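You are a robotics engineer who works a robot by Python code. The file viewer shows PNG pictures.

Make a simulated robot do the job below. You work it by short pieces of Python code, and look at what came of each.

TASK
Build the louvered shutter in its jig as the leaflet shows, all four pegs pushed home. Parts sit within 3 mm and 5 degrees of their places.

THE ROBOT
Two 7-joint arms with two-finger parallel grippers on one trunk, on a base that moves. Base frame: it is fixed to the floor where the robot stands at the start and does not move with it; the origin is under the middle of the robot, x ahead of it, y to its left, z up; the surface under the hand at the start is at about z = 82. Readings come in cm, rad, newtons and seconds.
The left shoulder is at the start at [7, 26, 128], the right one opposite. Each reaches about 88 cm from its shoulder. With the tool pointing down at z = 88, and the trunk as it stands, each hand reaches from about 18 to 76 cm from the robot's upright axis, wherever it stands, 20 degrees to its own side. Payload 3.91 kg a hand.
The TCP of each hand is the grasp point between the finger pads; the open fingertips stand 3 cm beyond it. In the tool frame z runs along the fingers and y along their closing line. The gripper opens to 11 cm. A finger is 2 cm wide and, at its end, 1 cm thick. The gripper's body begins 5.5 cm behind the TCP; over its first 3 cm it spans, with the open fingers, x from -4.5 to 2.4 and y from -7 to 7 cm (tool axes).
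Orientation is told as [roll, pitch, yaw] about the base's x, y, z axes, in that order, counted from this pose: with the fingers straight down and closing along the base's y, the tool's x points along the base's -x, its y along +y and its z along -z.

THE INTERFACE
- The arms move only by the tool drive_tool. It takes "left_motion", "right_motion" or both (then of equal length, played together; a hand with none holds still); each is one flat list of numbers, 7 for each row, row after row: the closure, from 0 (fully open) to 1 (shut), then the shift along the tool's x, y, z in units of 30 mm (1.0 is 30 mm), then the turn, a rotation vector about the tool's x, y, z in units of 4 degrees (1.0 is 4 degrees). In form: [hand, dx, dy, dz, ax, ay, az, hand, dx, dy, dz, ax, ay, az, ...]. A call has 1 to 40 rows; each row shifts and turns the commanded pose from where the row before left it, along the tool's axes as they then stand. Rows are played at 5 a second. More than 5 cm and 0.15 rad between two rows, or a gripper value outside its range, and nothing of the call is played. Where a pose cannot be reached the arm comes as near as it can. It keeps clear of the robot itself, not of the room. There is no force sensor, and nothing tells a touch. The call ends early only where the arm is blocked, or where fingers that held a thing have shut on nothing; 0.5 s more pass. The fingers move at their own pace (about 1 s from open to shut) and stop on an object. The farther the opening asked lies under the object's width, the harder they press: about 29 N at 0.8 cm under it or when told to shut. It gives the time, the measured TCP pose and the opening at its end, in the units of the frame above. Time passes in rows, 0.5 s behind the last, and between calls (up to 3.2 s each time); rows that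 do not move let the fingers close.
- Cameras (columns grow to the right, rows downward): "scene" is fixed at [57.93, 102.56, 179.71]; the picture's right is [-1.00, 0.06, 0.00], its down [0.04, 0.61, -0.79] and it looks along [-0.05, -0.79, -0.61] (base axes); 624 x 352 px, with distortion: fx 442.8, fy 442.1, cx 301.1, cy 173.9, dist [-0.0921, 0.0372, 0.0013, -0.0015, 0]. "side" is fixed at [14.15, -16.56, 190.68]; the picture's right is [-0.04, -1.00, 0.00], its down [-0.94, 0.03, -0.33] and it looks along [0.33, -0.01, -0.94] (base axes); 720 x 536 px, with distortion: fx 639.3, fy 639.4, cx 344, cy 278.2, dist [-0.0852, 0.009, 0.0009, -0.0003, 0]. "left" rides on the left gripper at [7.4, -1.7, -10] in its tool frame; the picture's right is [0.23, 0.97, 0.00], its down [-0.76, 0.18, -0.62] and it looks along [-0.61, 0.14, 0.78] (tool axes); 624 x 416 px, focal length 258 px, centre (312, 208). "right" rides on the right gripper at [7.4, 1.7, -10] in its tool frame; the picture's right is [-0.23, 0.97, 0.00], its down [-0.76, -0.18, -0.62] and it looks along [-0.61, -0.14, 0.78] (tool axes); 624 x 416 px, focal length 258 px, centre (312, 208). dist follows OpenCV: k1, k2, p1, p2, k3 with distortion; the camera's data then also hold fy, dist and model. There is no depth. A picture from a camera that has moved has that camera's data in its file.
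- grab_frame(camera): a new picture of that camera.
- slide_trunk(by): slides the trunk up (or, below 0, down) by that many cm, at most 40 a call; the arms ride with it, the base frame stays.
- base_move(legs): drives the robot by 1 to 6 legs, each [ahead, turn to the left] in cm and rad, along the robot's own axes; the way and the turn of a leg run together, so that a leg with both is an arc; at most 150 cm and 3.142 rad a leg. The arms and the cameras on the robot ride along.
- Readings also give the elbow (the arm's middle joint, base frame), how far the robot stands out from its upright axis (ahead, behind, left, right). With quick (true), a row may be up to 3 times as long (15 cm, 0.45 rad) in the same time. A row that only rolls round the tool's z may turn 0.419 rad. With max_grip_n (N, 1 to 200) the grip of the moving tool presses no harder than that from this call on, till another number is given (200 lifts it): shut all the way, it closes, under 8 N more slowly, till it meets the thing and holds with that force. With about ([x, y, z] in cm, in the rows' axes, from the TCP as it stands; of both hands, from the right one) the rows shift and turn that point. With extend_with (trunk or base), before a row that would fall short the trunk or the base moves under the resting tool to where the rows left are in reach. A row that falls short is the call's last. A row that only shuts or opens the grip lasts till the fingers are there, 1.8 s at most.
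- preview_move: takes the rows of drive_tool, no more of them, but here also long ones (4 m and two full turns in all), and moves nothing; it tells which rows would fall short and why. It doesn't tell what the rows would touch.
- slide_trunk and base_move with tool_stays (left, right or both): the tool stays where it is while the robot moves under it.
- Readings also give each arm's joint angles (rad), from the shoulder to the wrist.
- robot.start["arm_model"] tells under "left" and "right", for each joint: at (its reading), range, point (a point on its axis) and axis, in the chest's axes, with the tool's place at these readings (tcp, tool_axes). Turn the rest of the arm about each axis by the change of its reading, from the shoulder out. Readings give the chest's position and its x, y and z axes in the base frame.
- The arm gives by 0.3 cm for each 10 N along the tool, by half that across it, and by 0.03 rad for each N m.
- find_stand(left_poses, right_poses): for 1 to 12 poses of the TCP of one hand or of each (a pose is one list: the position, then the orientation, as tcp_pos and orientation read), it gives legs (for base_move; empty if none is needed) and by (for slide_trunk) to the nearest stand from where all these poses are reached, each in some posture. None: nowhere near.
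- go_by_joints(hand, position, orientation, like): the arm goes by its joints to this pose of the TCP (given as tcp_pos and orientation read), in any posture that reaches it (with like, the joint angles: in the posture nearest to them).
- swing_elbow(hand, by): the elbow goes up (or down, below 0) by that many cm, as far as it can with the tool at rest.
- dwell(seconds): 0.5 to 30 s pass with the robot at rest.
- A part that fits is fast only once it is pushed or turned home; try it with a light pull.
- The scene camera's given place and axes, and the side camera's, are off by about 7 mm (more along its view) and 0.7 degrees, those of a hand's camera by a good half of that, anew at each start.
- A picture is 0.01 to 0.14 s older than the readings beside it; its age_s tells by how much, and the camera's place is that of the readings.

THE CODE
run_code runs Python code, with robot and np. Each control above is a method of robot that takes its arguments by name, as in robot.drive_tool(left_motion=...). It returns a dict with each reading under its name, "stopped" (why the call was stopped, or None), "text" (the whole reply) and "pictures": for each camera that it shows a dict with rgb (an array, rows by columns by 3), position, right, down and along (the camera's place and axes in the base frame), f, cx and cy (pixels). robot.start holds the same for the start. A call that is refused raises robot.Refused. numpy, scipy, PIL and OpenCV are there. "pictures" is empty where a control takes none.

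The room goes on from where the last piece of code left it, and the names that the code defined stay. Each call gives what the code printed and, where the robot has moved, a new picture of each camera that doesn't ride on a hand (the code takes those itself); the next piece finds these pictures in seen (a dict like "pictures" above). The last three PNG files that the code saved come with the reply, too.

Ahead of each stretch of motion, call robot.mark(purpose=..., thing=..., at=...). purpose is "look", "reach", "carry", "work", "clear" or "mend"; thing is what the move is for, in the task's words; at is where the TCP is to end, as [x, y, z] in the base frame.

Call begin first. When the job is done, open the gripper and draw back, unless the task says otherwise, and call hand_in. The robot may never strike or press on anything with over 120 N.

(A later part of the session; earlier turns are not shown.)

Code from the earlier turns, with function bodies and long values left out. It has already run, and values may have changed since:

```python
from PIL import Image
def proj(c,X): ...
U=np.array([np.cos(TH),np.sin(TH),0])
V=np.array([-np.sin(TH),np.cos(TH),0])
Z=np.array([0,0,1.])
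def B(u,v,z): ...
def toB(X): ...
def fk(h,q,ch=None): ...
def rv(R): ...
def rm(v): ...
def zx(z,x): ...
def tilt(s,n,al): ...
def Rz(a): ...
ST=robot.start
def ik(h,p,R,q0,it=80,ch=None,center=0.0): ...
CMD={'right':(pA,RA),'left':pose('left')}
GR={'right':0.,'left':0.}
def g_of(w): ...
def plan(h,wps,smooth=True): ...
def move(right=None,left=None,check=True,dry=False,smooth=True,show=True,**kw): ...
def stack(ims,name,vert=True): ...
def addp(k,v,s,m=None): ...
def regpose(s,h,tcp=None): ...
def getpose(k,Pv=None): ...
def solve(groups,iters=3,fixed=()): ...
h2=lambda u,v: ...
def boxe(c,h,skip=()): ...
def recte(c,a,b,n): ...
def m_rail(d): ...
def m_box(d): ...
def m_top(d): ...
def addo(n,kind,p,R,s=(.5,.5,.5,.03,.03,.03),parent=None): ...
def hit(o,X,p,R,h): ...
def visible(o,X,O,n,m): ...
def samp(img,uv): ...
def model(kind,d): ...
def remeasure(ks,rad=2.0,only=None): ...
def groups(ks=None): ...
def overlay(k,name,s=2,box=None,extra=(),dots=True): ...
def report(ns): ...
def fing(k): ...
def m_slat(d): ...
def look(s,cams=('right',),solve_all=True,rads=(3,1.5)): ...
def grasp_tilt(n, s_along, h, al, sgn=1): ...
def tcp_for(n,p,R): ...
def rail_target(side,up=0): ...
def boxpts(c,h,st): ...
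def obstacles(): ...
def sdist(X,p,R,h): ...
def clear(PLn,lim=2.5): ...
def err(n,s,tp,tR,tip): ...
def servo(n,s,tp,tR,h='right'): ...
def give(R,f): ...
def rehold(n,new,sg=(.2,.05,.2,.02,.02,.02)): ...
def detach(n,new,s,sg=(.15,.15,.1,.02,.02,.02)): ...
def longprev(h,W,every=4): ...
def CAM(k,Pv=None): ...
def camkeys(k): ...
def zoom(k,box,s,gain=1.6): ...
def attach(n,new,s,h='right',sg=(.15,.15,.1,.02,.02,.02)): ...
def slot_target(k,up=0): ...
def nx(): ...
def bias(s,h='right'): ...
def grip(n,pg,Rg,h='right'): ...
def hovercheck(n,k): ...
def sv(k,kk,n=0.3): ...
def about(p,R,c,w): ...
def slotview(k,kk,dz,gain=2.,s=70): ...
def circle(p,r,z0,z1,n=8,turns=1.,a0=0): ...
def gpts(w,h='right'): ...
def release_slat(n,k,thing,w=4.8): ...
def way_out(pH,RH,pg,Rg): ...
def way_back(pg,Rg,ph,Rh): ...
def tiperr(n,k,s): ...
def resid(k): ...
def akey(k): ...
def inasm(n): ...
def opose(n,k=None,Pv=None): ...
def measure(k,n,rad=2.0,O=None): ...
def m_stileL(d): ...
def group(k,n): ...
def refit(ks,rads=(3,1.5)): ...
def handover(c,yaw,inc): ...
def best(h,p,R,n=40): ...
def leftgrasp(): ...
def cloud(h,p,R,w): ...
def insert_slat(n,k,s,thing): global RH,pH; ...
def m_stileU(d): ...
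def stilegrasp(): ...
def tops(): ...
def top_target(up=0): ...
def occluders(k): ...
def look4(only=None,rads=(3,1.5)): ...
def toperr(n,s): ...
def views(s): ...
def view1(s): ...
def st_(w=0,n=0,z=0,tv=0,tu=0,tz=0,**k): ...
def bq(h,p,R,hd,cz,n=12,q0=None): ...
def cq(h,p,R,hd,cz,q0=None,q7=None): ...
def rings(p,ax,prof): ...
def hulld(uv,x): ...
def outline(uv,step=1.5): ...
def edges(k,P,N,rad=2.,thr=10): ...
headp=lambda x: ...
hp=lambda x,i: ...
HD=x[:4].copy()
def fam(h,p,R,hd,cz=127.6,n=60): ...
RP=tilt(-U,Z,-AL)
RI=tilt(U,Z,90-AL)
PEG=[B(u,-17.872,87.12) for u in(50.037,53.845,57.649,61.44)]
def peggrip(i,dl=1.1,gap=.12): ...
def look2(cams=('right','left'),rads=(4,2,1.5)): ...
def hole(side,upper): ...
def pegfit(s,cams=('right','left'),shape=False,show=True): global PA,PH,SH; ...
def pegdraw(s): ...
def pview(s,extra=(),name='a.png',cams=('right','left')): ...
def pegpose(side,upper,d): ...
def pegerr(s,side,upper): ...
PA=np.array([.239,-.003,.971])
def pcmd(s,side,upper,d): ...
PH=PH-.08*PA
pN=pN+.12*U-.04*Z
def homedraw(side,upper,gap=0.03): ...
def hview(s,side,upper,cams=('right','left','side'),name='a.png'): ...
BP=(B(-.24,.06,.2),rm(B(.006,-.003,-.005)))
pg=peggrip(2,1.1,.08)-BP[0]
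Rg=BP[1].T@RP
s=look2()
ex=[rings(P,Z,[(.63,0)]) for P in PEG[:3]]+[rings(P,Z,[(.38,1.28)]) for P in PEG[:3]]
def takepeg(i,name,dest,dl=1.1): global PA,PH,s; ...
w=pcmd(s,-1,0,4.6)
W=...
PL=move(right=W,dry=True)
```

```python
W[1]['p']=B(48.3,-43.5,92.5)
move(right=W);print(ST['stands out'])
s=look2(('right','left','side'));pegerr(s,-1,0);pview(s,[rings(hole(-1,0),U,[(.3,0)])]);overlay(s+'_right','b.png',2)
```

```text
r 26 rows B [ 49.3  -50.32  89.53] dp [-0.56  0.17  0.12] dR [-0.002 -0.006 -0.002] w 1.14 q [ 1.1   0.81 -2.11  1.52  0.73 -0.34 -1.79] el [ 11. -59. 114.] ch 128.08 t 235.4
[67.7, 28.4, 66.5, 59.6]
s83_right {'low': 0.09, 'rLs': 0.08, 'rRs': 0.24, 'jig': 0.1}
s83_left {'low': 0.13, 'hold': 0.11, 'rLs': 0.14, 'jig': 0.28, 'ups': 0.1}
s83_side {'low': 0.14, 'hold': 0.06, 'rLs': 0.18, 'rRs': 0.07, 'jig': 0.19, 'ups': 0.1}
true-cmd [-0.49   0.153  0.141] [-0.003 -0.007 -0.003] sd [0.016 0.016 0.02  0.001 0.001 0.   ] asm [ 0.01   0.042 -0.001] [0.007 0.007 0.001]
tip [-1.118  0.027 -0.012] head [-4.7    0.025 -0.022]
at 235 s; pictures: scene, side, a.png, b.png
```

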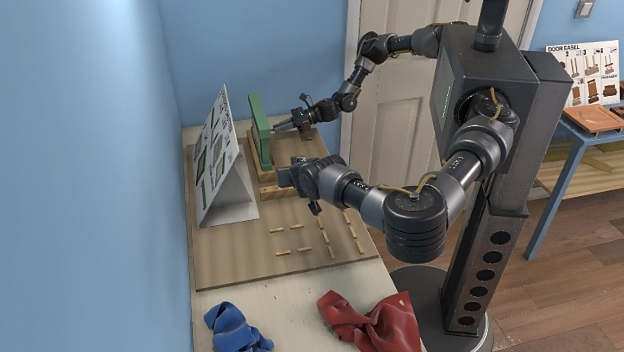

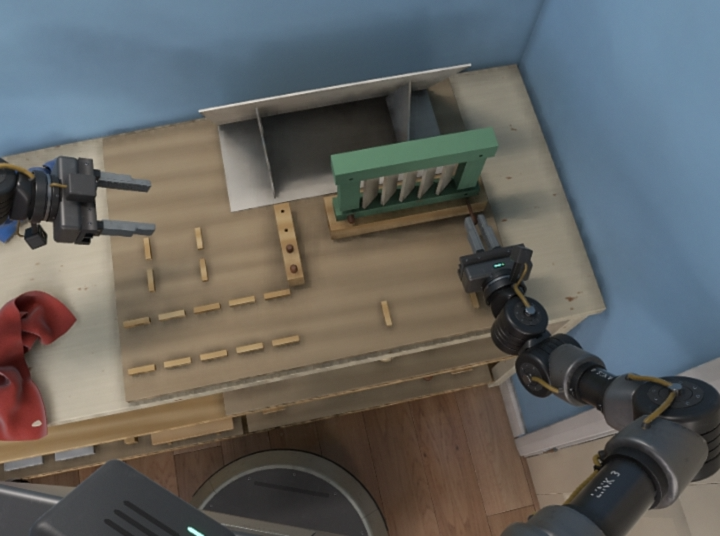

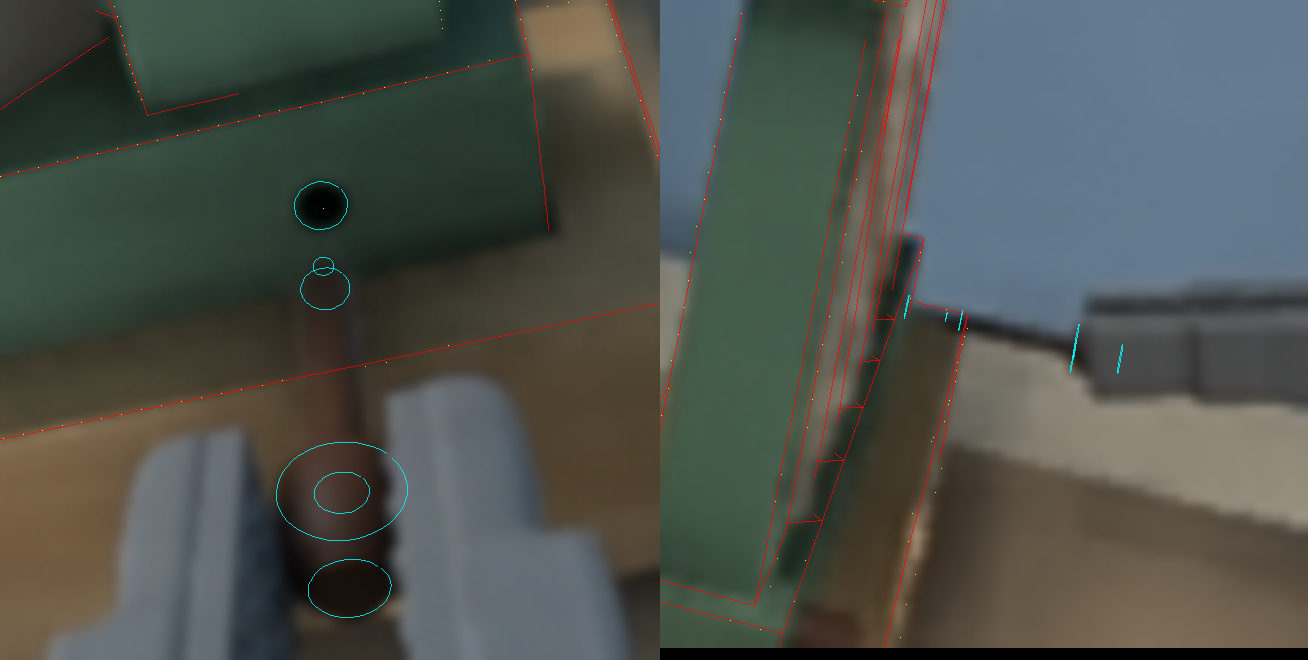

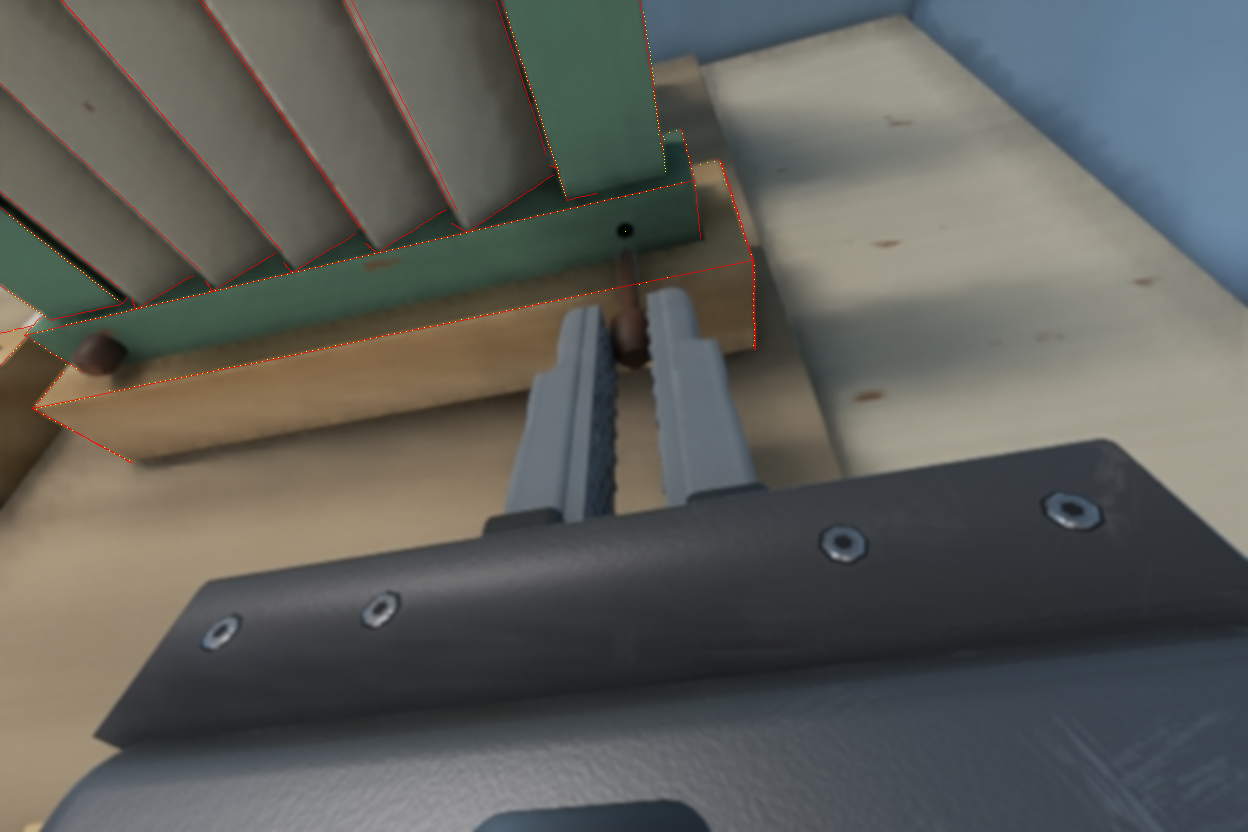

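```python
BI=bias(s)
robot.mark(purpose='work',thing='second peg',at=pegpose(-1,0,0)[0].tolist())
move(right=[dict(pcmd(s,-1,0,2.9),n=5)],smooth=False)
s=look2();pegerr(s,-1,0)
lag=toB(bias(s)[0]-BI[0]);print('lag',lag)
if abs(lag[0])<.2:
    BI=bias(s)
    move(right=[dict(pcmd(s,-1,0,-.25),n=8)],smooth=False)
    s=look2();pegerr(s,-1,0)
pview(s,[rings(hole(-1,0),U,[(.3,0)])])
```

```text
r 5 rows B [ 51.33 -50.41  89.68] dp [-0.33  0.09  0.24] dR [ 0.002 -0.003 -0.002] w 1.14 q [ 1.11  0.78 -2.09  1.46  0.68 -0.32 -1.74] el [ 12. -59. 114.] ch 128.08 t 236.6
s84_right {'low': 0.1, 'rLs': 0.05, 'rRs': 0.17, 'jig': 0.12}
s84_left {'low': 0.19, 'hold': 0.1, 'rLs': 0.15, 'jig': 0.28, 'ups': 0.1}
true-cmd [-0.376  0.13   0.181] [ 0.001 -0.003  0.   ] sd [0.016 0.015 0.02  0.001 0.001 0.   ] asm [ 0.006  0.047 -0.001] [0.011 0.01  0.001]
tip [ 0.791 -0.003  0.014] head [-2.791 -0.009  0.026]
lag [ 0.115 -0.023  0.04 ]
r 8 rows B [ 53.99 -50.39  89.54] dp [-0.71  0.09  0.14] dR [ 0.006  0.001 -0.001] w 1.14 q [ 1.12  0.72 -2.06  1.37  0.62 -0.31 -1.69] el [ 13. -58. 113.] ch 128.0 t 238.6
s85_right {'low': 0.1, 'rLs': 0.02, 'rRs': 0.21, 'jig': 0.11}
s85_left {'low': 0.23, 'hold': 0.09, 'rLs': 0.15, 'jig': 0.31, 'ups': 0.1}
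true-cmd [-0.628  0.134  0.173] [0.005 0.002 0.   ] sd [0.015 0.014 0.018 0.001 0.001 0.001] asm [ 0.02   0.051 -0.   ] [0.009 0.01  0.001]
tip [ 3.558 -0.001 -0.043] head [-0.024  0.002 -0.025]
at 239 s; pictures: scene, side, a.png
```

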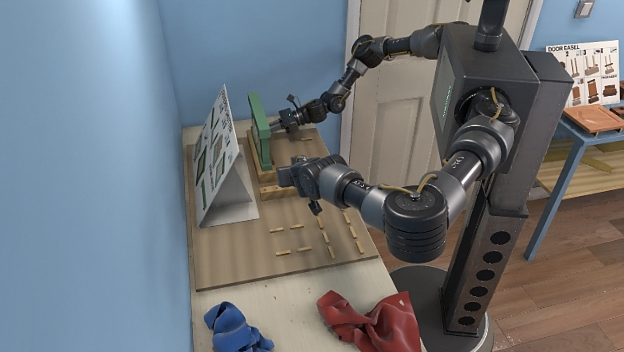

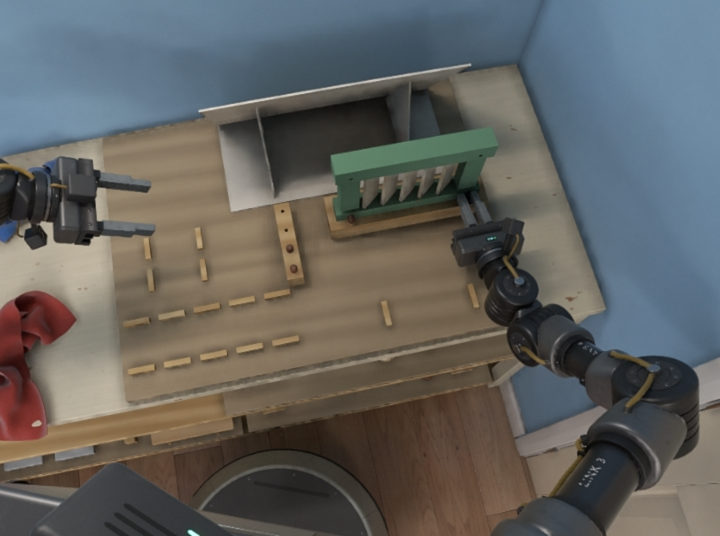

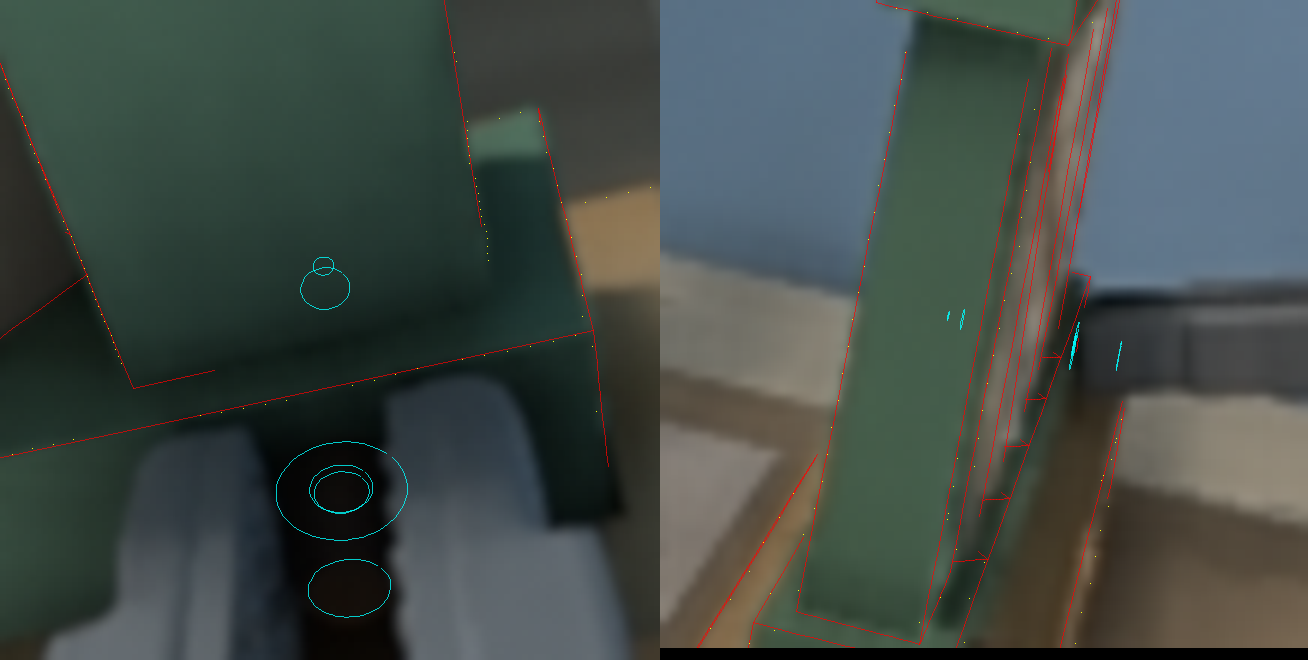

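```python
pN=CMD['right'][0]-.18*U
robot.mark(purpose='clear',thing='second peg',at=(pN-3*U+.8*Z).tolist())
move(right=[dict(p=pN),dict(g=g_of(2.6)),dict(p=pN-1*U+.2*Z),dict(p=pN-3*U+.8*Z)],smooth=False)
s=look2(('right','left','side'));hview(s,-1,0)
for cz in(128,134):
    print('trunk',cz)
    for t,v in((40,-37),(45,-36),(50,-35)): print('left',t,cq('left',B(59,v,104.4),tilt(-V,Z,t)@Rz(np.pi),-.198,cz))
    print('pick',cq('right',peggrip(0),RP,-.198,cz,q7=2.5))
    for sd in(1,-1): print('ins',sd,cq('right',*pegpose(sd,1,4.5),-.198,cz))
```

```text
r 4 rows B [ 51.13 -50.37  90.23] dp [-0.38  0.11  0.03] dR [ 0.004 -0.004 -0.002] w 2.65 q [ 1.11  0.79 -2.07  1.49  0.67 -0.34 -1.76] el [ 11. -59. 114.] ch 128.05 t 240.1
s86_right {'low': 0.07, 'rLs': 0.05, 'rRs': 0.2, 'jig': 0.11}
s86_left {'low': 0.11, 'hold': 0.08, 'rLs': 0.15, 'jig': 0.24, 'ups': 0.09}
s86_side {'low': 0.18, 'hold': 0.05, 'rLs': 0.15, 'rRs': 0.07, 'jig': 0.18, 'ups': 0.1}
true-cmd [-0.38   0.147  0.081] [ 0.003 -0.005 -0.001] sd [0.015 0.014 0.019 0.001 0.001 0.   ] asm [0.024 0.049 0.001] [0.007 0.008 0.001]
trunk 128
left 40 [ 1.62 -0.13 -1.91  0.86 -0.61  0.33  1.59] e0.000 m0.28 el [ 48.   1. 129.]
left 45 [ 1.59 -0.03 -1.87  1.   -0.53  0.24  1.59] e0.000 m0.37 el [ 50.   4. 128.]
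left 50 [ 1.56  0.05 -1.84  1.1  -0.44  0.18  1.57] e0.000 m0.45 el [ 51.   7. 127.]
pick [ 1.61 -0.05 -2.1   1.57 -0.96 -0.21  2.81] e0.000 m0.19 el [ 34. -36. 128.]
ins 1 [ 1.15  0.58 -1.97  2.09  0.96 -1.   -2.34] e0.000 m0.42 el [ 19. -55. 113.]
ins -1 [ 1.38  0.99 -2.06  1.86  0.45 -0.47 -1.75] e0.000 m0.51 el [  7. -63. 122.]
trunk 134
left 40 [ 1.51 -0.16 -1.94  0.77 -0.56  0.32  1.53] e0.000 m0.24 el [ 47.   0. 131.]
left 45 [ 1.49 -0.06 -1.9   0.91 -0.47  0.23  1.52] e0.000 m0.34 el [ 49.   4. 130.]
left 50 [ 1.45  0.02 -1.87  1.02 -0.38  0.18  1.49] e0.000 m0.42 el [ 50.   6. 129.]
pick [ 1.47 -0.06 -2.12  1.45 -0.91 -0.27  2.71] e0.000 m0.29 el [ 34. -36. 129.]
ins 1 [ 1.06  0.54 -2.01  1.95  1.   -0.88 -2.33] e0.000 m0.46 el [ 18. -53. 116.]
ins -1 [ 1.25  0.92 -2.07  1.73  0.59 -0.41 -1.8 ] e0.000 m0.49 el [  9. -62. 125.]
at 240 s; pictures: scene, side, a.png
```

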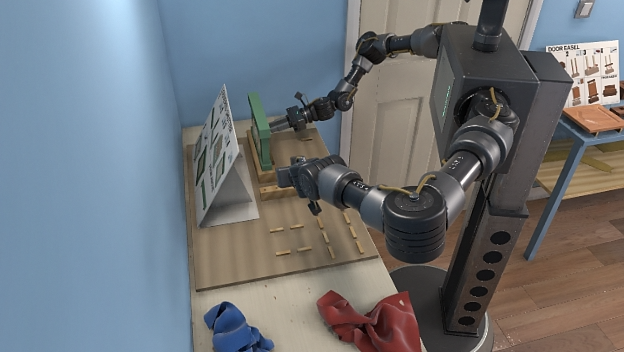

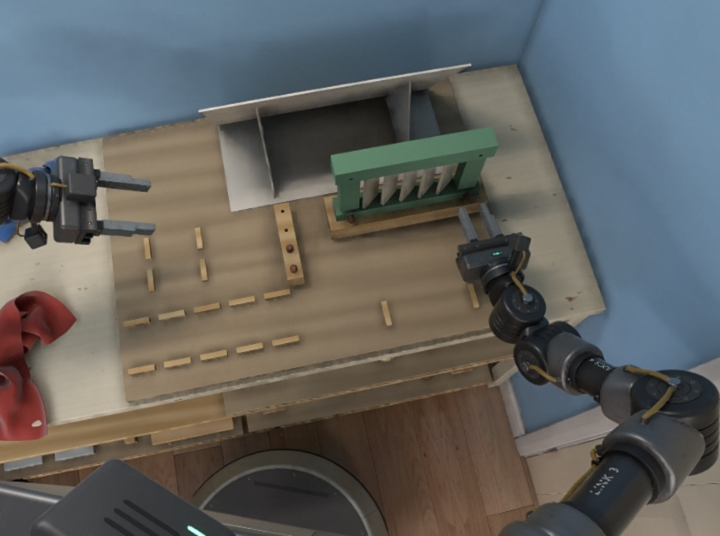

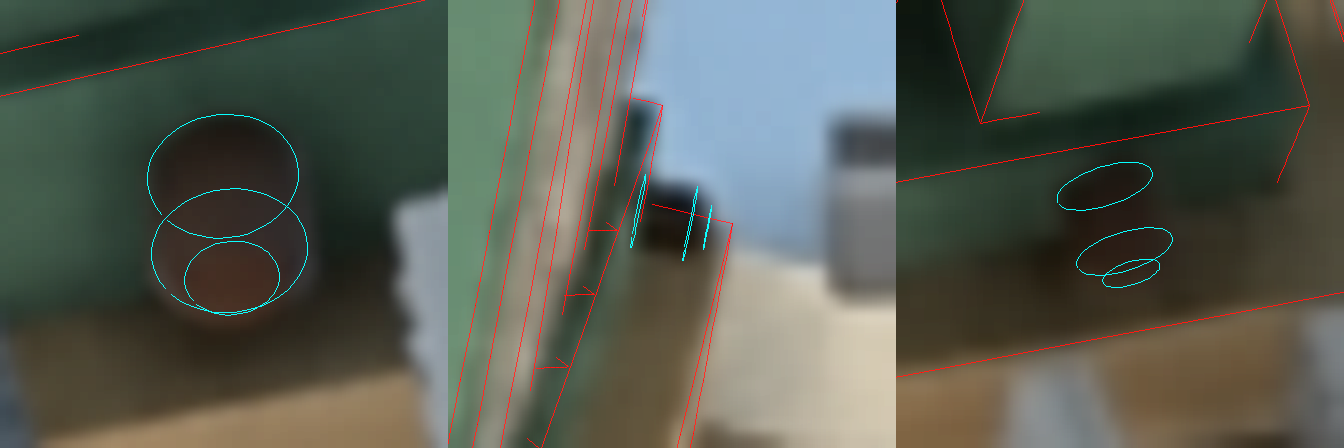

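```python
BP=(B(-.32,.1,.21),rm(B(.002,0,0)))
pg=peggrip(1,1.0,.08)-BP[0];Rg=BP[1].T@RP
W=[dict(p=B(48.5,-43.5,92.5),R=tilt(U,Z,62)@Rz(.5)),dict(p=B(51,-19.5,95.3),R=tilt(-U,Z,-20)@Rz(-.35),a=.145),dict(p=pg+2.3*Z,R=Rg,v=1.5)]
PL=move(right=W,dry=True);clear(PL,3)
robot.mark(purpose='reach',thing='third peg',at=peggrip(1,1.0).tolist())
move(right=W)
s=look2();ex=[rings(P,Z,[(.63,0)]) for P in PEG[:2]]+[rings(P,Z,[(.38,1.28)]) for P in PEG[:2]]
overlay(s+'_right','a.png',3,(150,0,480,230),extra=ex+fing(s+'_right'))
```

```text
25 rows; every row is in reach
right clear {('fing', 'jig'): (2.17, 0), ('fing', 'hold'): (2.16, 24)}
r 25 rows B [ 52.91 -17.79  92.6 ] dp [-0.45  0.18  0.15] dR [ 0.002 -0.    -0.001] w 2.65 q [ 1.45 -0.01 -1.72  1.36 -1.25 -0.31  2.54] el [ 33. -37. 123.] ch 128.0 t 245.6
s87_right {'low': 0.09, 'hold': 0.23, 'rLs': 0.2, 'jig': 0.1}
s87_left {'low': 0.16, 'hold': 0.09, 'rLs': 0.19, 'jig': 0.21, 'ups': 0.09}
true-cmd [-0.383  0.15   0.176] [ 0.003 -0.001  0.   ] sd [0.012 0.012 0.017 0.001 0.001 0.001] asm [0.021 0.03  0.001] [0.016 0.015 0.001]
at 246 s; pictures: scene, side, a.png
```

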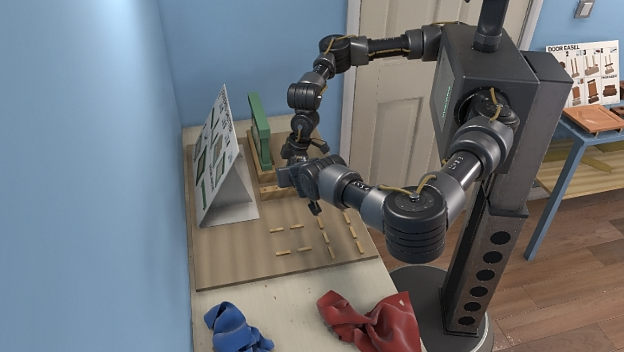

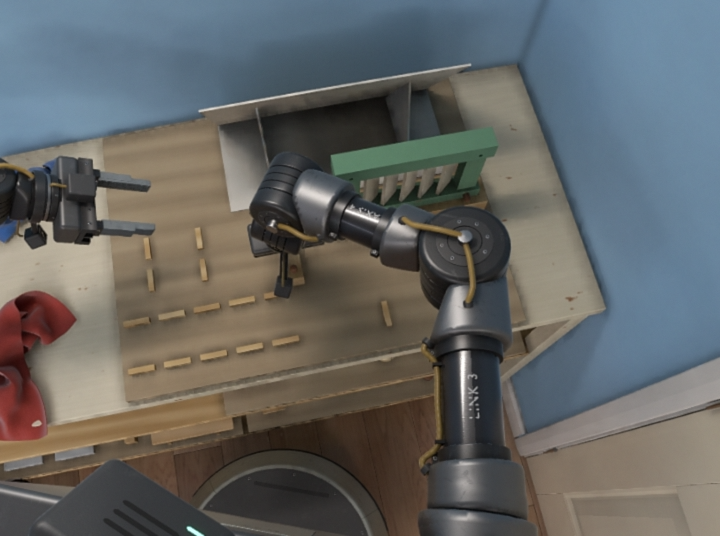

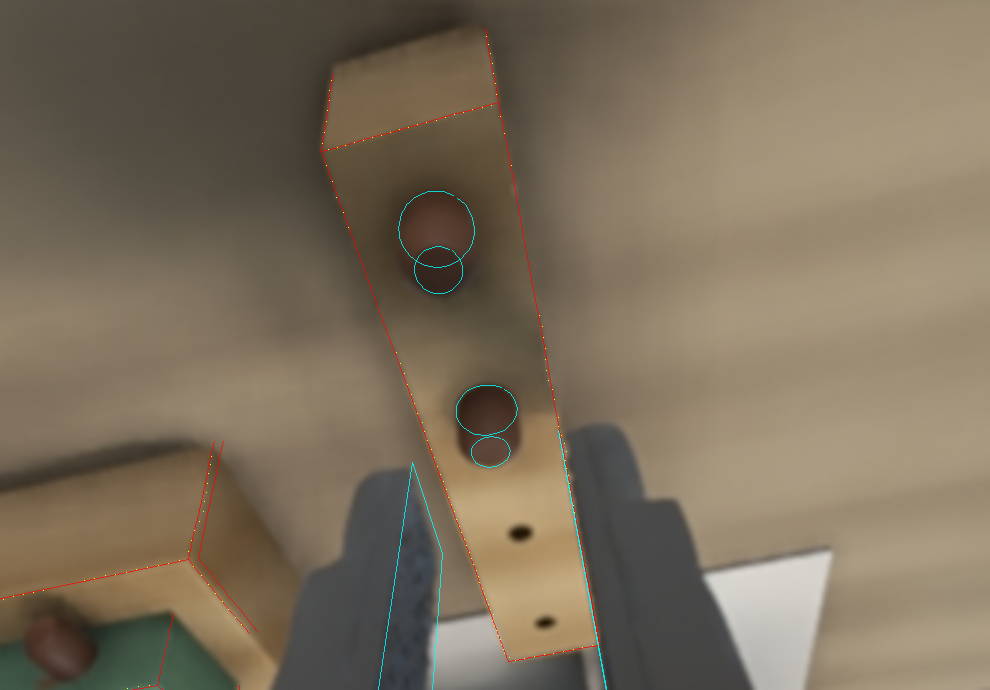

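```python
takepeg(1,'third peg',(-1,1),1.0)
ROLL=[0]
def pegpose(side,upper,d):
    ax=opose('ups' if upper else 'low')[1][:,0].copy();ax[2]=0;ax/=np.linalg.norm(ax)
    R=rm(ax*np.radians(ROLL[0]))@rm(np.cross(RI@PA,ax))@RI;return hole(side,upper)-d*ax-R@PH,R
ROLL[0]=-55
BI=(B(-.42,.14,.15),rm(B(.001,-.004,-.002)));w=pcmd(s,-1,1,4.5);print(toB(w['R'][:,0]),toB(w['R'][:,2]))
W=[dict(p=B(50.5,-20,98.5),R=tilt(-U,Z,-18)@Rz(-.3),v=2.),dict(p=B(48.6,-44,103.2),R=rm(Z*-.2)@tilt(U,Z,62)@Rz(.25),a=.145),dict(w,a=.145)]
RL=tilt(-V,Z,43)@Rz(np.pi);pL=opose('ups')[0]+3.3*V+.1*Z;print(toB(pL))
WL=[dict(n=12),dict(p=pL+11*V+5.5*Z,R=RL,v=2.4),dict(p=pL+2.8*V+3.6*Z,v=2)]
longprev('right',W,3);longprev('left',WL,6);PL=move(right=W,left=WL,dry=True);clear(PL,4)
def armdist(PL):
    Rb=Rz(ST['robot x, y, heading'][2]);ch=np.array([0,0,ST['chest position'][2]]);q={h:np.array(ST[h+'_joint angles']) for h in('right','left')};out=[]
    n=max(len(v[0]) for v in PL.values())
    from scipy.spatial.distance import cdist
    for i in range(n):
        S={}
        for h in q:
            p,R=PL[h][0][i] if h in PL else CMD[h];g=PL[h][1][i] if h in PL else GR[h]
            q[h],e=ik(h,Rb.T@p,Rb.T@R,q[h],center=.3,ch=ch);P=fk(h,q[h],ch)[2]@Rb.T
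            D=gpts(max(11*(1-g),1.2 if h=='right' else 3.6),h);X=p+np.r_[D['fing'][::5],D['body']]@R.T;r=np.zeros(len(X))
            for a,b,rr in((P[1],P[3],7),(P[3],P[4],6),(P[4],P[5],5.5),(P[5],P[6],5)):
                X=np.r_[X,a+np.linspace(0,1,10)[:,None]*(b-a)];r=np.r_[r,[rr]*10]
            S[h]=(X,r)
        out.append((cdist(S['right'][0],S['left'][0])-S['right'][1][:,None]-S['left'][1]).min())
    print('arm gap',np.round(out,1))
armdist(PL)
```

```text
r 3 rows B [ 53.07 -17.8   90.42] dp [-0.35  0.2   0.23] dR [ 0.005 -0.002  0.004] w 2.65 q [ 1.41 -0.02 -1.74  1.32 -1.21 -0.33  2.5 ] el [ 33. -37. 121.] ch 128.0 t 246.5
r 1 rows B [ 53.13 -17.99  90.52] dp [-0.29  0.    0.33] dR [ 0.005 -0.002  0.004] w 1.13 q [ 1.41 -0.02 -1.74  1.32 -1.21 -0.33  2.5 ] el [ 33. -37. 122.] ch 128.0 t 247.3
s88_right {'low': 0.06, 'hold': 0.09, 'jig': 0.09}
s88_left {'low': 0.18, 'hold': 0.08, 'rLs': 0.14, 'jig': 0.16, 'ups': 0.08}
true-cmd [-0.33   0.067  0.301] [ 0.003 -0.001  0.003] sd [0.012 0.011 0.017 0.001 0.001 0.001] asm [ 0.035 -0.032  0.001] [0.018 0.026 0.001]
grip err [ 0.052 -0.053  0.125]
[ 0.142 -0.02   3.453] [ 0.259 -0.     0.966]
r 5 rows B [ 52.98 -17.71  95.62] dp [-0.43  0.23  0.23] dR [ 0.003 -0.002  0.004] w 1.13 q [ 1.52 -0.02 -1.73  1.4  -1.27 -0.25  2.6 ] el [ 34. -37. 125.] ch 128.03 t 248.9
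s89_right {'low': 0.14, 'hold': 0.12, 'rLs': 0.12, 'jig': 0.11}
s89_left {'low': 0.17, 'hold': 0.09, 'rLs': 0.14, 'jig': 0.31, 'ups': 0.07}
true-cmd [-0.386  0.253  0.316] [ 0.002 -0.001  0.002] sd [0.014 0.013 0.019 0.001 0.001 0.001] asm [ 0.03  -0.004  0.001] [0.015 0.012 0.001]
peg [ 0.111 -0.014  3.475] [0.266 0.002 0.964] [0.266 3.179 0.128 3.583] rms px 0.13 [44, 17, 48]
[0.266 0.791 0.551] [ 0.964 -0.214 -0.158]
[ 59.114 -36.539 104.39 ]
31 rows every row is in reach
0 [ 53. -18.  96.] [ 1.59 -0.01 -1.84  1.44 -1.18 -0.19  2.6 ] 0.0 [ 34. -37. 128.]
3 [ 50. -21.  99.] [ 1.75  0.06 -2.    1.7  -1.04 -0.19  2.46] 0.0 [ 33. -40. 134.]
6 [ 50. -25.  99.] [ 1.81  0.14 -2.1   1.83 -0.95 -0.34  2.09] 0.0 [ 31. -42. 136.]
9 [ 50. -29. 100.] [ 1.82  0.23 -2.14  1.93 -0.9  -0.52  1.66] 0.0 [ 29. -46. 136.]
12 [ 49. -33. 101.] [ 1.8   0.36 -2.14  2.   -0.87 -0.7   1.16] 0.0 [ 27. -50. 135.]
15 [ 49. -37. 102.] [ 1.76  0.5  -2.14  2.05 -0.75 -0.86  0.57] 0.0 [ 23. -54. 133.]
18 [ 49. -41. 103.] [ 1.7   0.67 -2.14  2.07 -0.46 -0.98 -0.19] 0.0 [ 19. -58. 130.]
21 [ 49. -44. 103.] [ 1.6   0.82 -2.15  2.07 -0.   -1.   -1.08] 0.0 [ 14. -61. 127.]
24 [ 49. -46. 103.] [ 1.47  0.86 -2.14  2.02  0.4  -0.96 -1.85] 0.0 [ 12. -61. 124.]
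27 [ 50. -48. 103.] [ 1.37  0.87 -2.14  1.95  0.69 -0.87 -2.48] 0.0 [ 11. -61. 121.]
30 [ 50. -50. 103.] [ 1.36  0.84 -2.22  1.87  0.89 -0.79 -2.89] 0.0 [ 12. -61. 121.]
31 rows every row is in reach
0 [ 56.   3. 109.] [ 1.67  1.13 -1.86  2.05 -0.43  0.21  1.36] 0.0 [ 45.  46. 129.]
6 [ 56.   3. 109.] [ 1.67  1.13 -1.86  2.05 -0.43  0.21  1.36] 0.0 [ 45.  46. 129.]
12 [ 56.   2. 109.] [ 1.67  1.1  -1.86  2.05 -0.43  0.19  1.38] 0.0 [ 46.  45. 129.]
18 [ 58. -11. 109.] [ 1.7   0.7  -1.83  1.86 -0.51  0.07  1.57] 0.0 [ 52.  32. 131.]
24 [ 59. -24. 110.] [ 1.73  0.3  -1.83  1.47 -0.61  0.15  1.66] 0.0 [ 53.  17. 133.]
30 [ 59. -34. 108.] [ 1.68  0.03 -1.85  1.1  -0.6   0.24  1.63] 0.0 [ 50.   6. 131.]
31 rows; every row is in reach
right clear {('body', 'ups'): (3.37, 0)}
left clear {('fing', 'ups'): (1.47, 30), ('body', 'leaf'): (3.41, 30), ('fing', 'rLs'): (3.74, 27), ('fing', 'Es'): (3.0, 30), ('fing', 'Ds'): (3.2, 30)}
arm gap [12.4 12.7 13.2 14.1 15.4 16.9 18.5 20.3 22.2 24.2 25.9 27.  26.5 25.1 23.7 22.6 21.7 21.1 20.6 20.4 20.4 19.6 18.1 16.7 15.6 14.9 14.5 14.1 13.5 12.5 12.1]
at 249 s; pictures: scene, side, a.png
```

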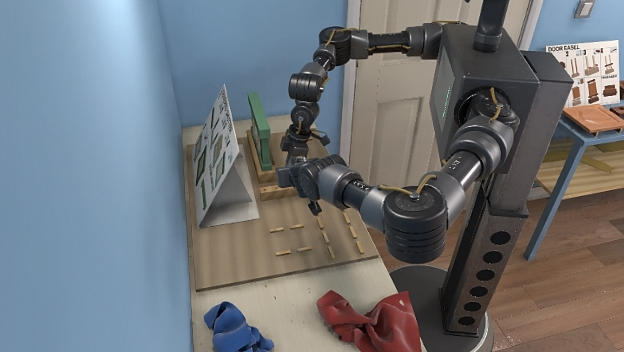

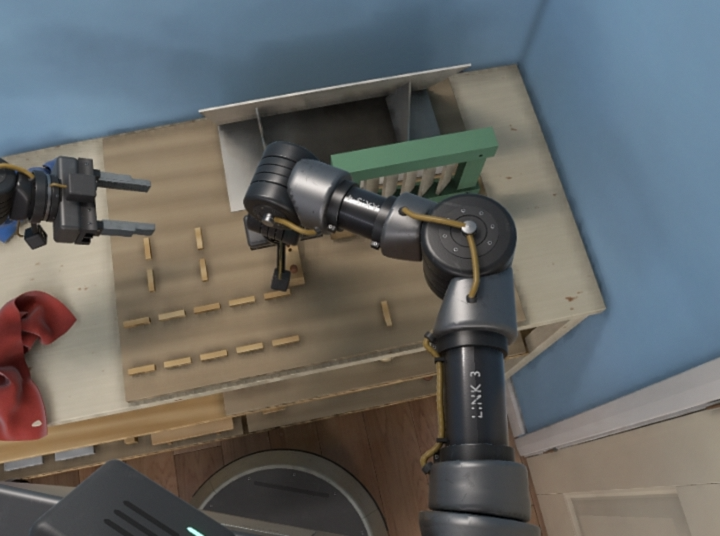

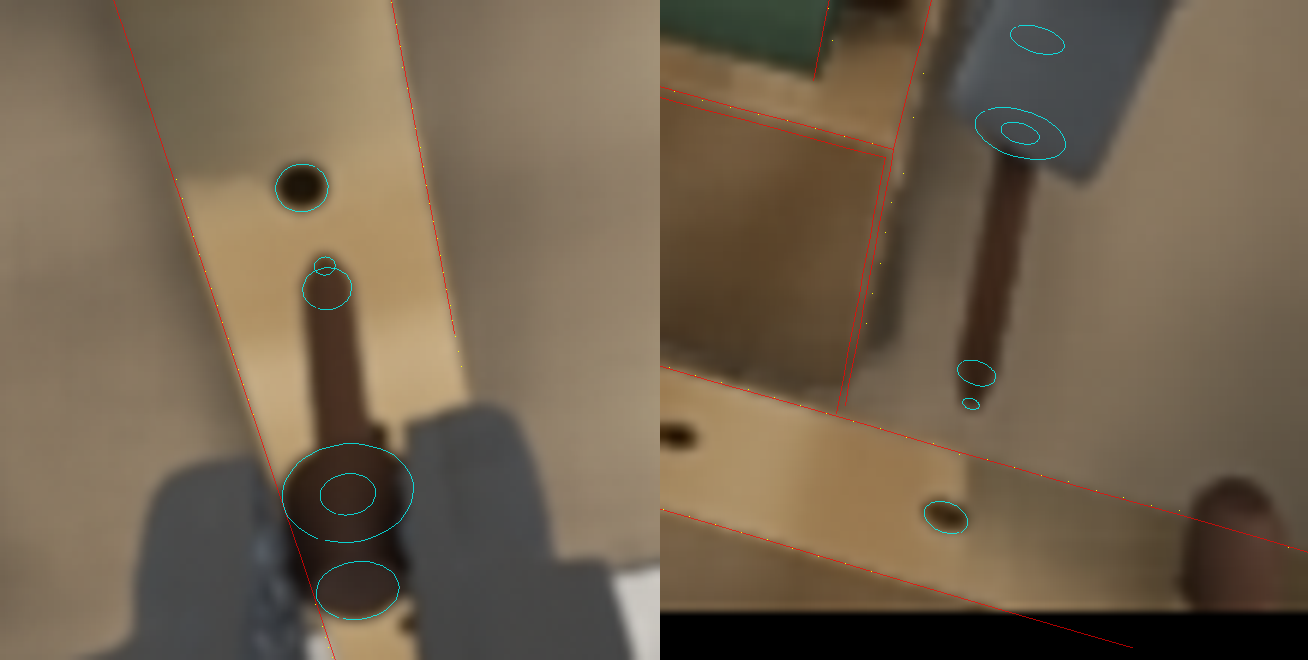

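```python
ROLL[0]=-48;w=pcmd(s,-1,1,4.45)
W=[dict(p=B(50.5,-20,98.5),R=tilt(-U,Z,-18)@Rz(-.3),v=2.),dict(p=B(48.8,-41.5,103),R=rm(Z*-.2)@tilt(U,Z,60)@Rz(.3),a=.145),dict(w,a=.145)]
WL=[dict(n=12),dict(p=pL+11*V+5.5*Z,R=RL,v=2.4),dict(p=pL+2.8*V+3.6*Z,v=2)]
move(right=W,left=WL);print(ST['stands out'],toB(ST['right_elbow']))
s=look2(('right','left','side','scene'));pegerr(s,-1,1);print('left bias',toB(bias(s,'left')[0]),toB(rv(bias(s,'left')[1])))
pview(s,[rings(hole(-1,1),U,[(.3,0)])]);overlay(s+'_right','b.png',2);overlay(s+'_left',None,2).rotate(180).save('c.png')
```

```text
r 31 rows B [ 49.56 -49.75 102.76] dp [-0.37  0.14  0.18] dR [ 0.    -0.004 -0.003] w 1.13 q [ 1.37  0.86 -2.2   1.89  0.82 -0.78 -2.74] el [ 11. -61. 121.] ch 128.1 t 255.6
l 31 rows B [ 58.95 -33.75 108.01] dp [-0.17 -0.02  0.02] dR [-0.     0.004 -0.01 ] w 6.02 q [ 1.68  0.03 -1.85  1.11 -0.6   0.25  1.64] el [ 51.   6. 131.] ch 128.1 t 255.6
[71.9, 28.4, 32.5, 61.4] [ 11.23  -61.491 121.07 ]
s90_right {'low': 0.07, 'rRs': 0.09, 'jig': 0.09, 'ups': 0.06}
s90_left {'jig': 0.43, 'ups': 0.13}
s90_side {'low': 0.15, 'hold': 0.06, 'rLs': 0.08, 'rRs': 0.12, 'jig': 0.15, 'ups': 0.09}
s90_scene {'low': 0.91, 'hold': 0.1, 'rLs': 0.38, 'jig': 0.24}
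true-cmd [-0.423  0.121  0.123] [ 0.    -0.003 -0.002] sd [0.018 0.017 0.022 0.001 0.001 0.001] asm [0.028 0.042 0.   ] [0.008 0.011 0.001]
tip [-0.863 -0.064 -0.036] head [-4.445 -0.066 -0.032]
left bias [-0.167 -0.098 -0.063] [-0.001  0.004 -0.008]
at 256 s; pictures: scene, side, a.png, b.png, c.png
```

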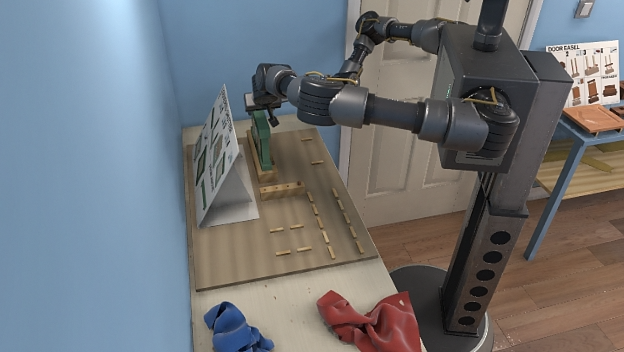

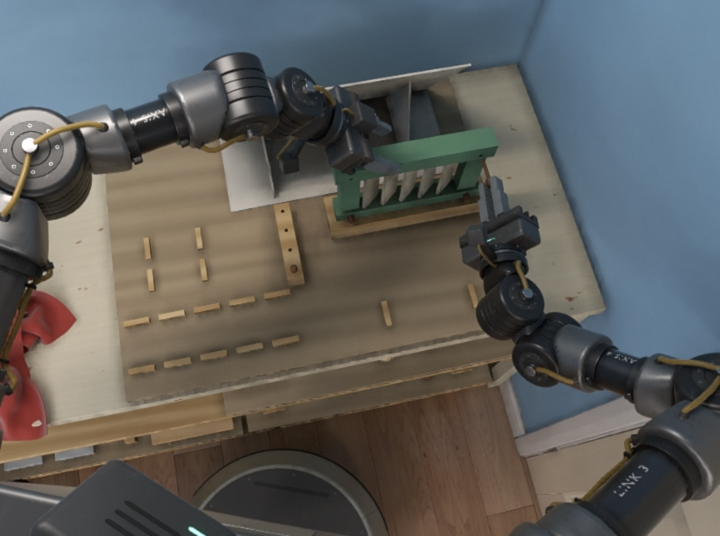

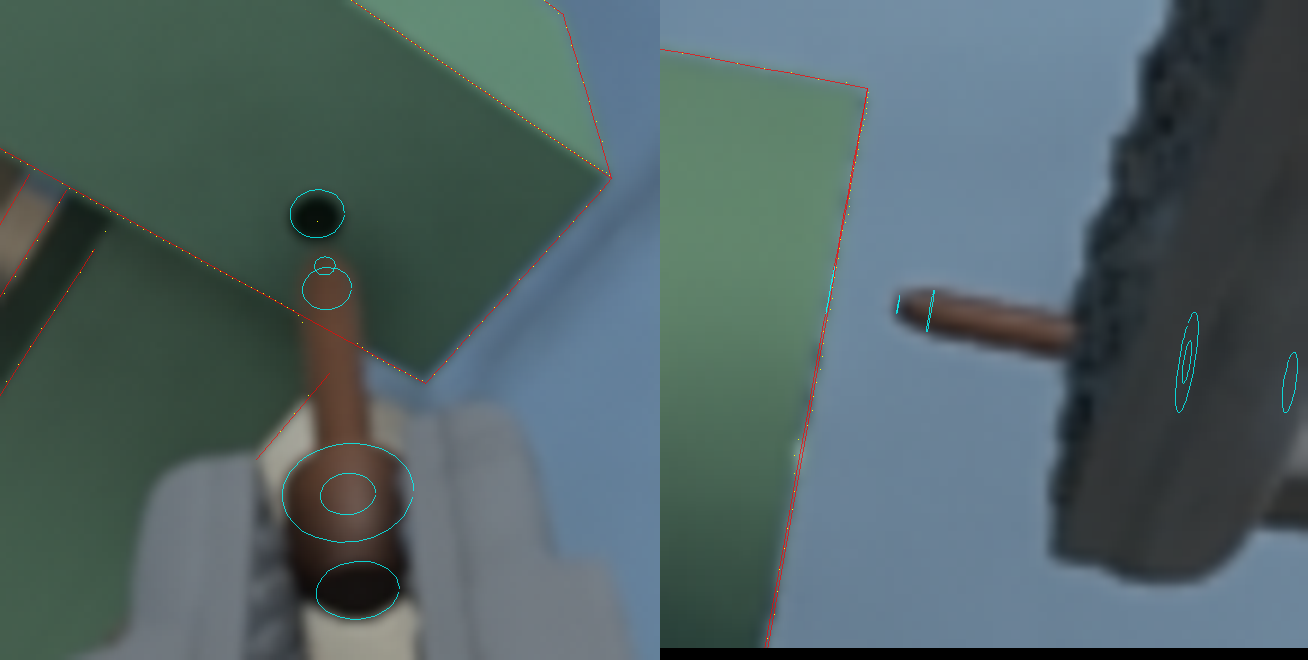

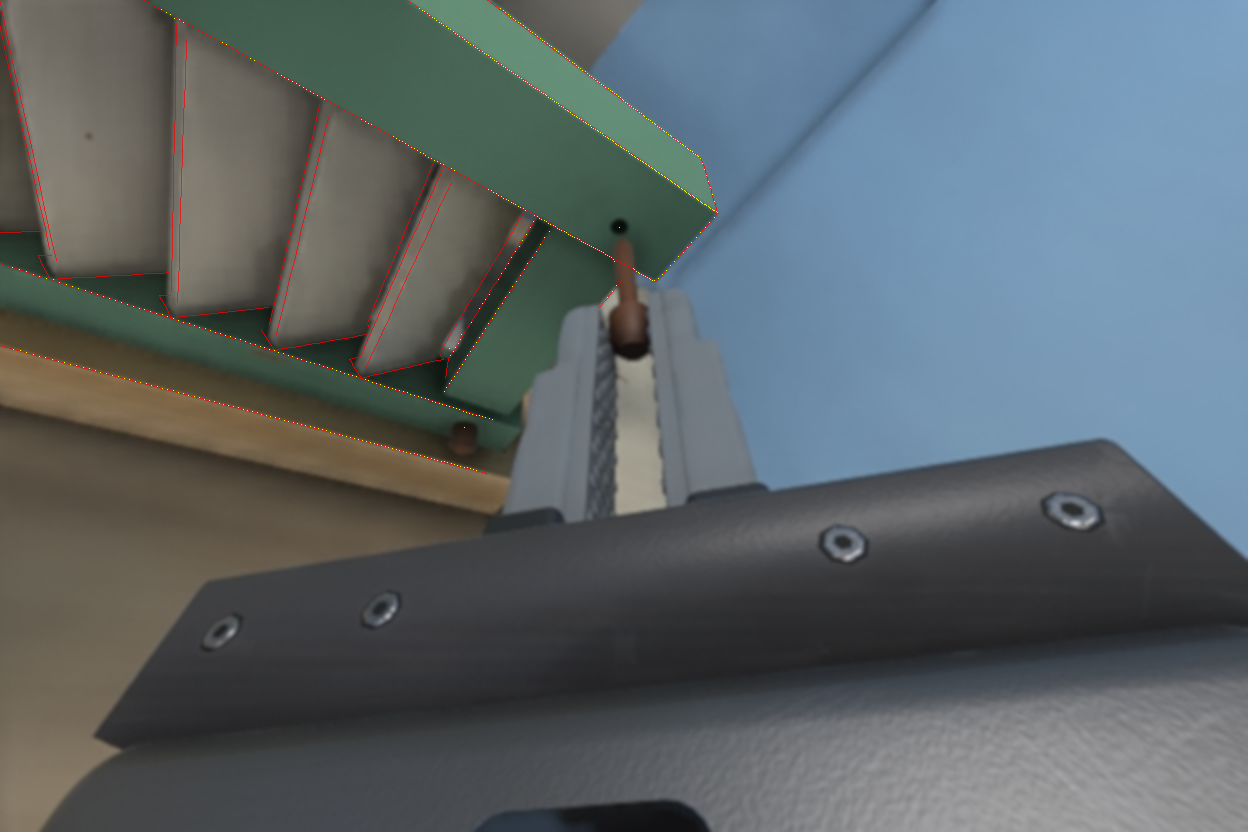

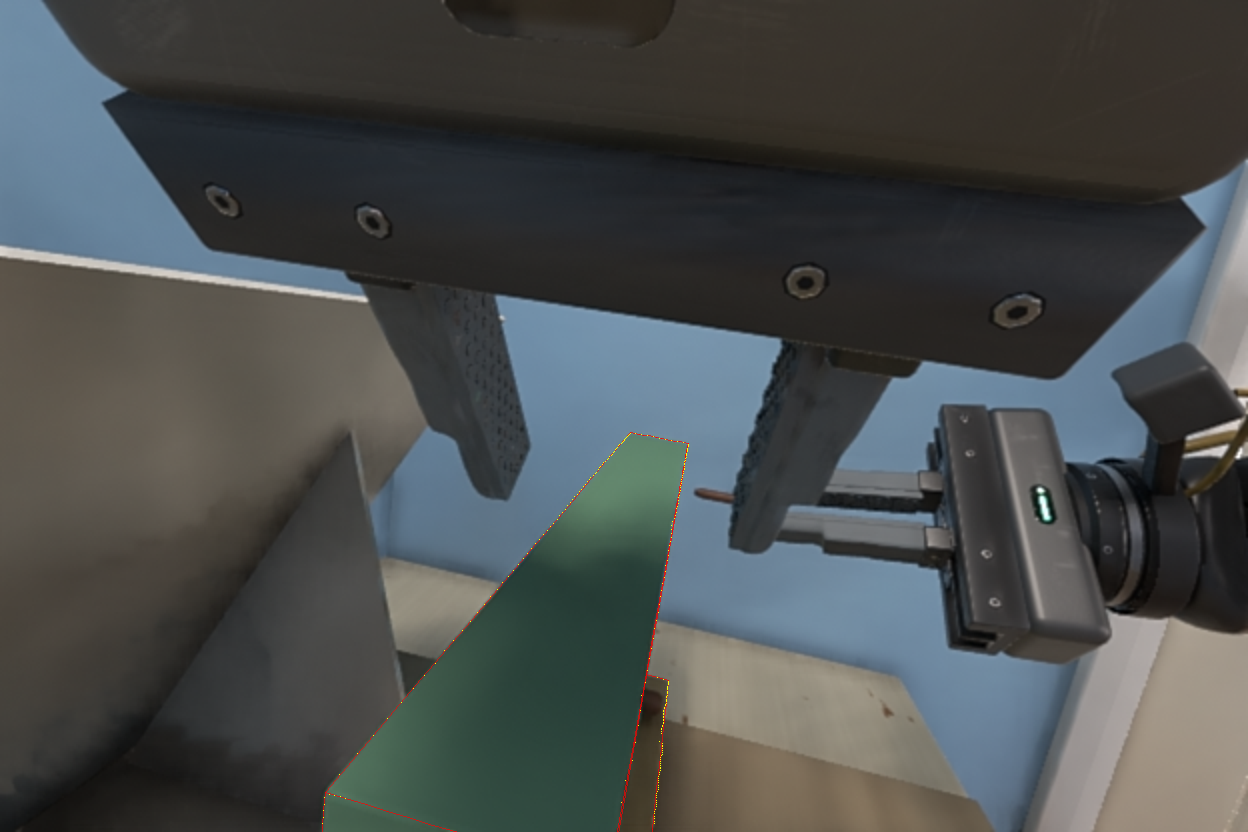

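```python
dp,dR=bias(s,'left');pu,Ru=opose('ups');pL=pu+3.3*Ru[:,1]+.1*Z;print(toB(pL),toB(Ru[:,0]))
robot.mark(purpose='reach',thing='top stile',at=pL.tolist())
move(left=[dict(p=pL-dp,R=dR.T@RL,v=1.3,g=g_of(4.6))])
s=look2(('right','left','side'));pt,Rt=getpose('t_'+s+'_left');e=toB(pt-opose('ups')[0]);print(e,toB(Rt[:,1]),toB(opose('ups')[1][:,0]))
overlay(s+'_left',None,2,extra=fing(s+'_left')).rotate(180).save('c.png')
```

```text
[ 59.111 -36.493 104.392] [ 1.    -0.     0.002]
l 5 rows B [ 58.91 -36.57 104.37] dp [-0.37 -0.17 -0.08] dR [ 0.     0.01  -0.011] w 4.6 q [ 1.6  -0.07 -1.88  0.94 -0.57  0.27  1.59] el [ 49.   3. 128.] ch 128.07 t 256.9
s91_right {'low': 0.06, 'rRs': 0.07, 'jig': 0.06, 'ups': 0.06}
s91_left {'jig': 0.37, 'ups': 0.13}
s91_side {'low': 0.15, 'hold': 0.06, 'rLs': 0.13, 'rRs': 0.1, 'jig': 0.12, 'ups': 0.09}
true-cmd [-0.429  0.148  0.162] [ 0.003 -0.003 -0.003] sd [0.017 0.017 0.021 0.001 0.001 0.001] asm [0.026 0.044 0.   ] [0.009 0.011 0.001]
[-0.083  3.193 -0.005] [ 1.    -0.001 -0.007] [ 1.    -0.     0.002]
at 257 s; pictures: scene, side, c.png
```

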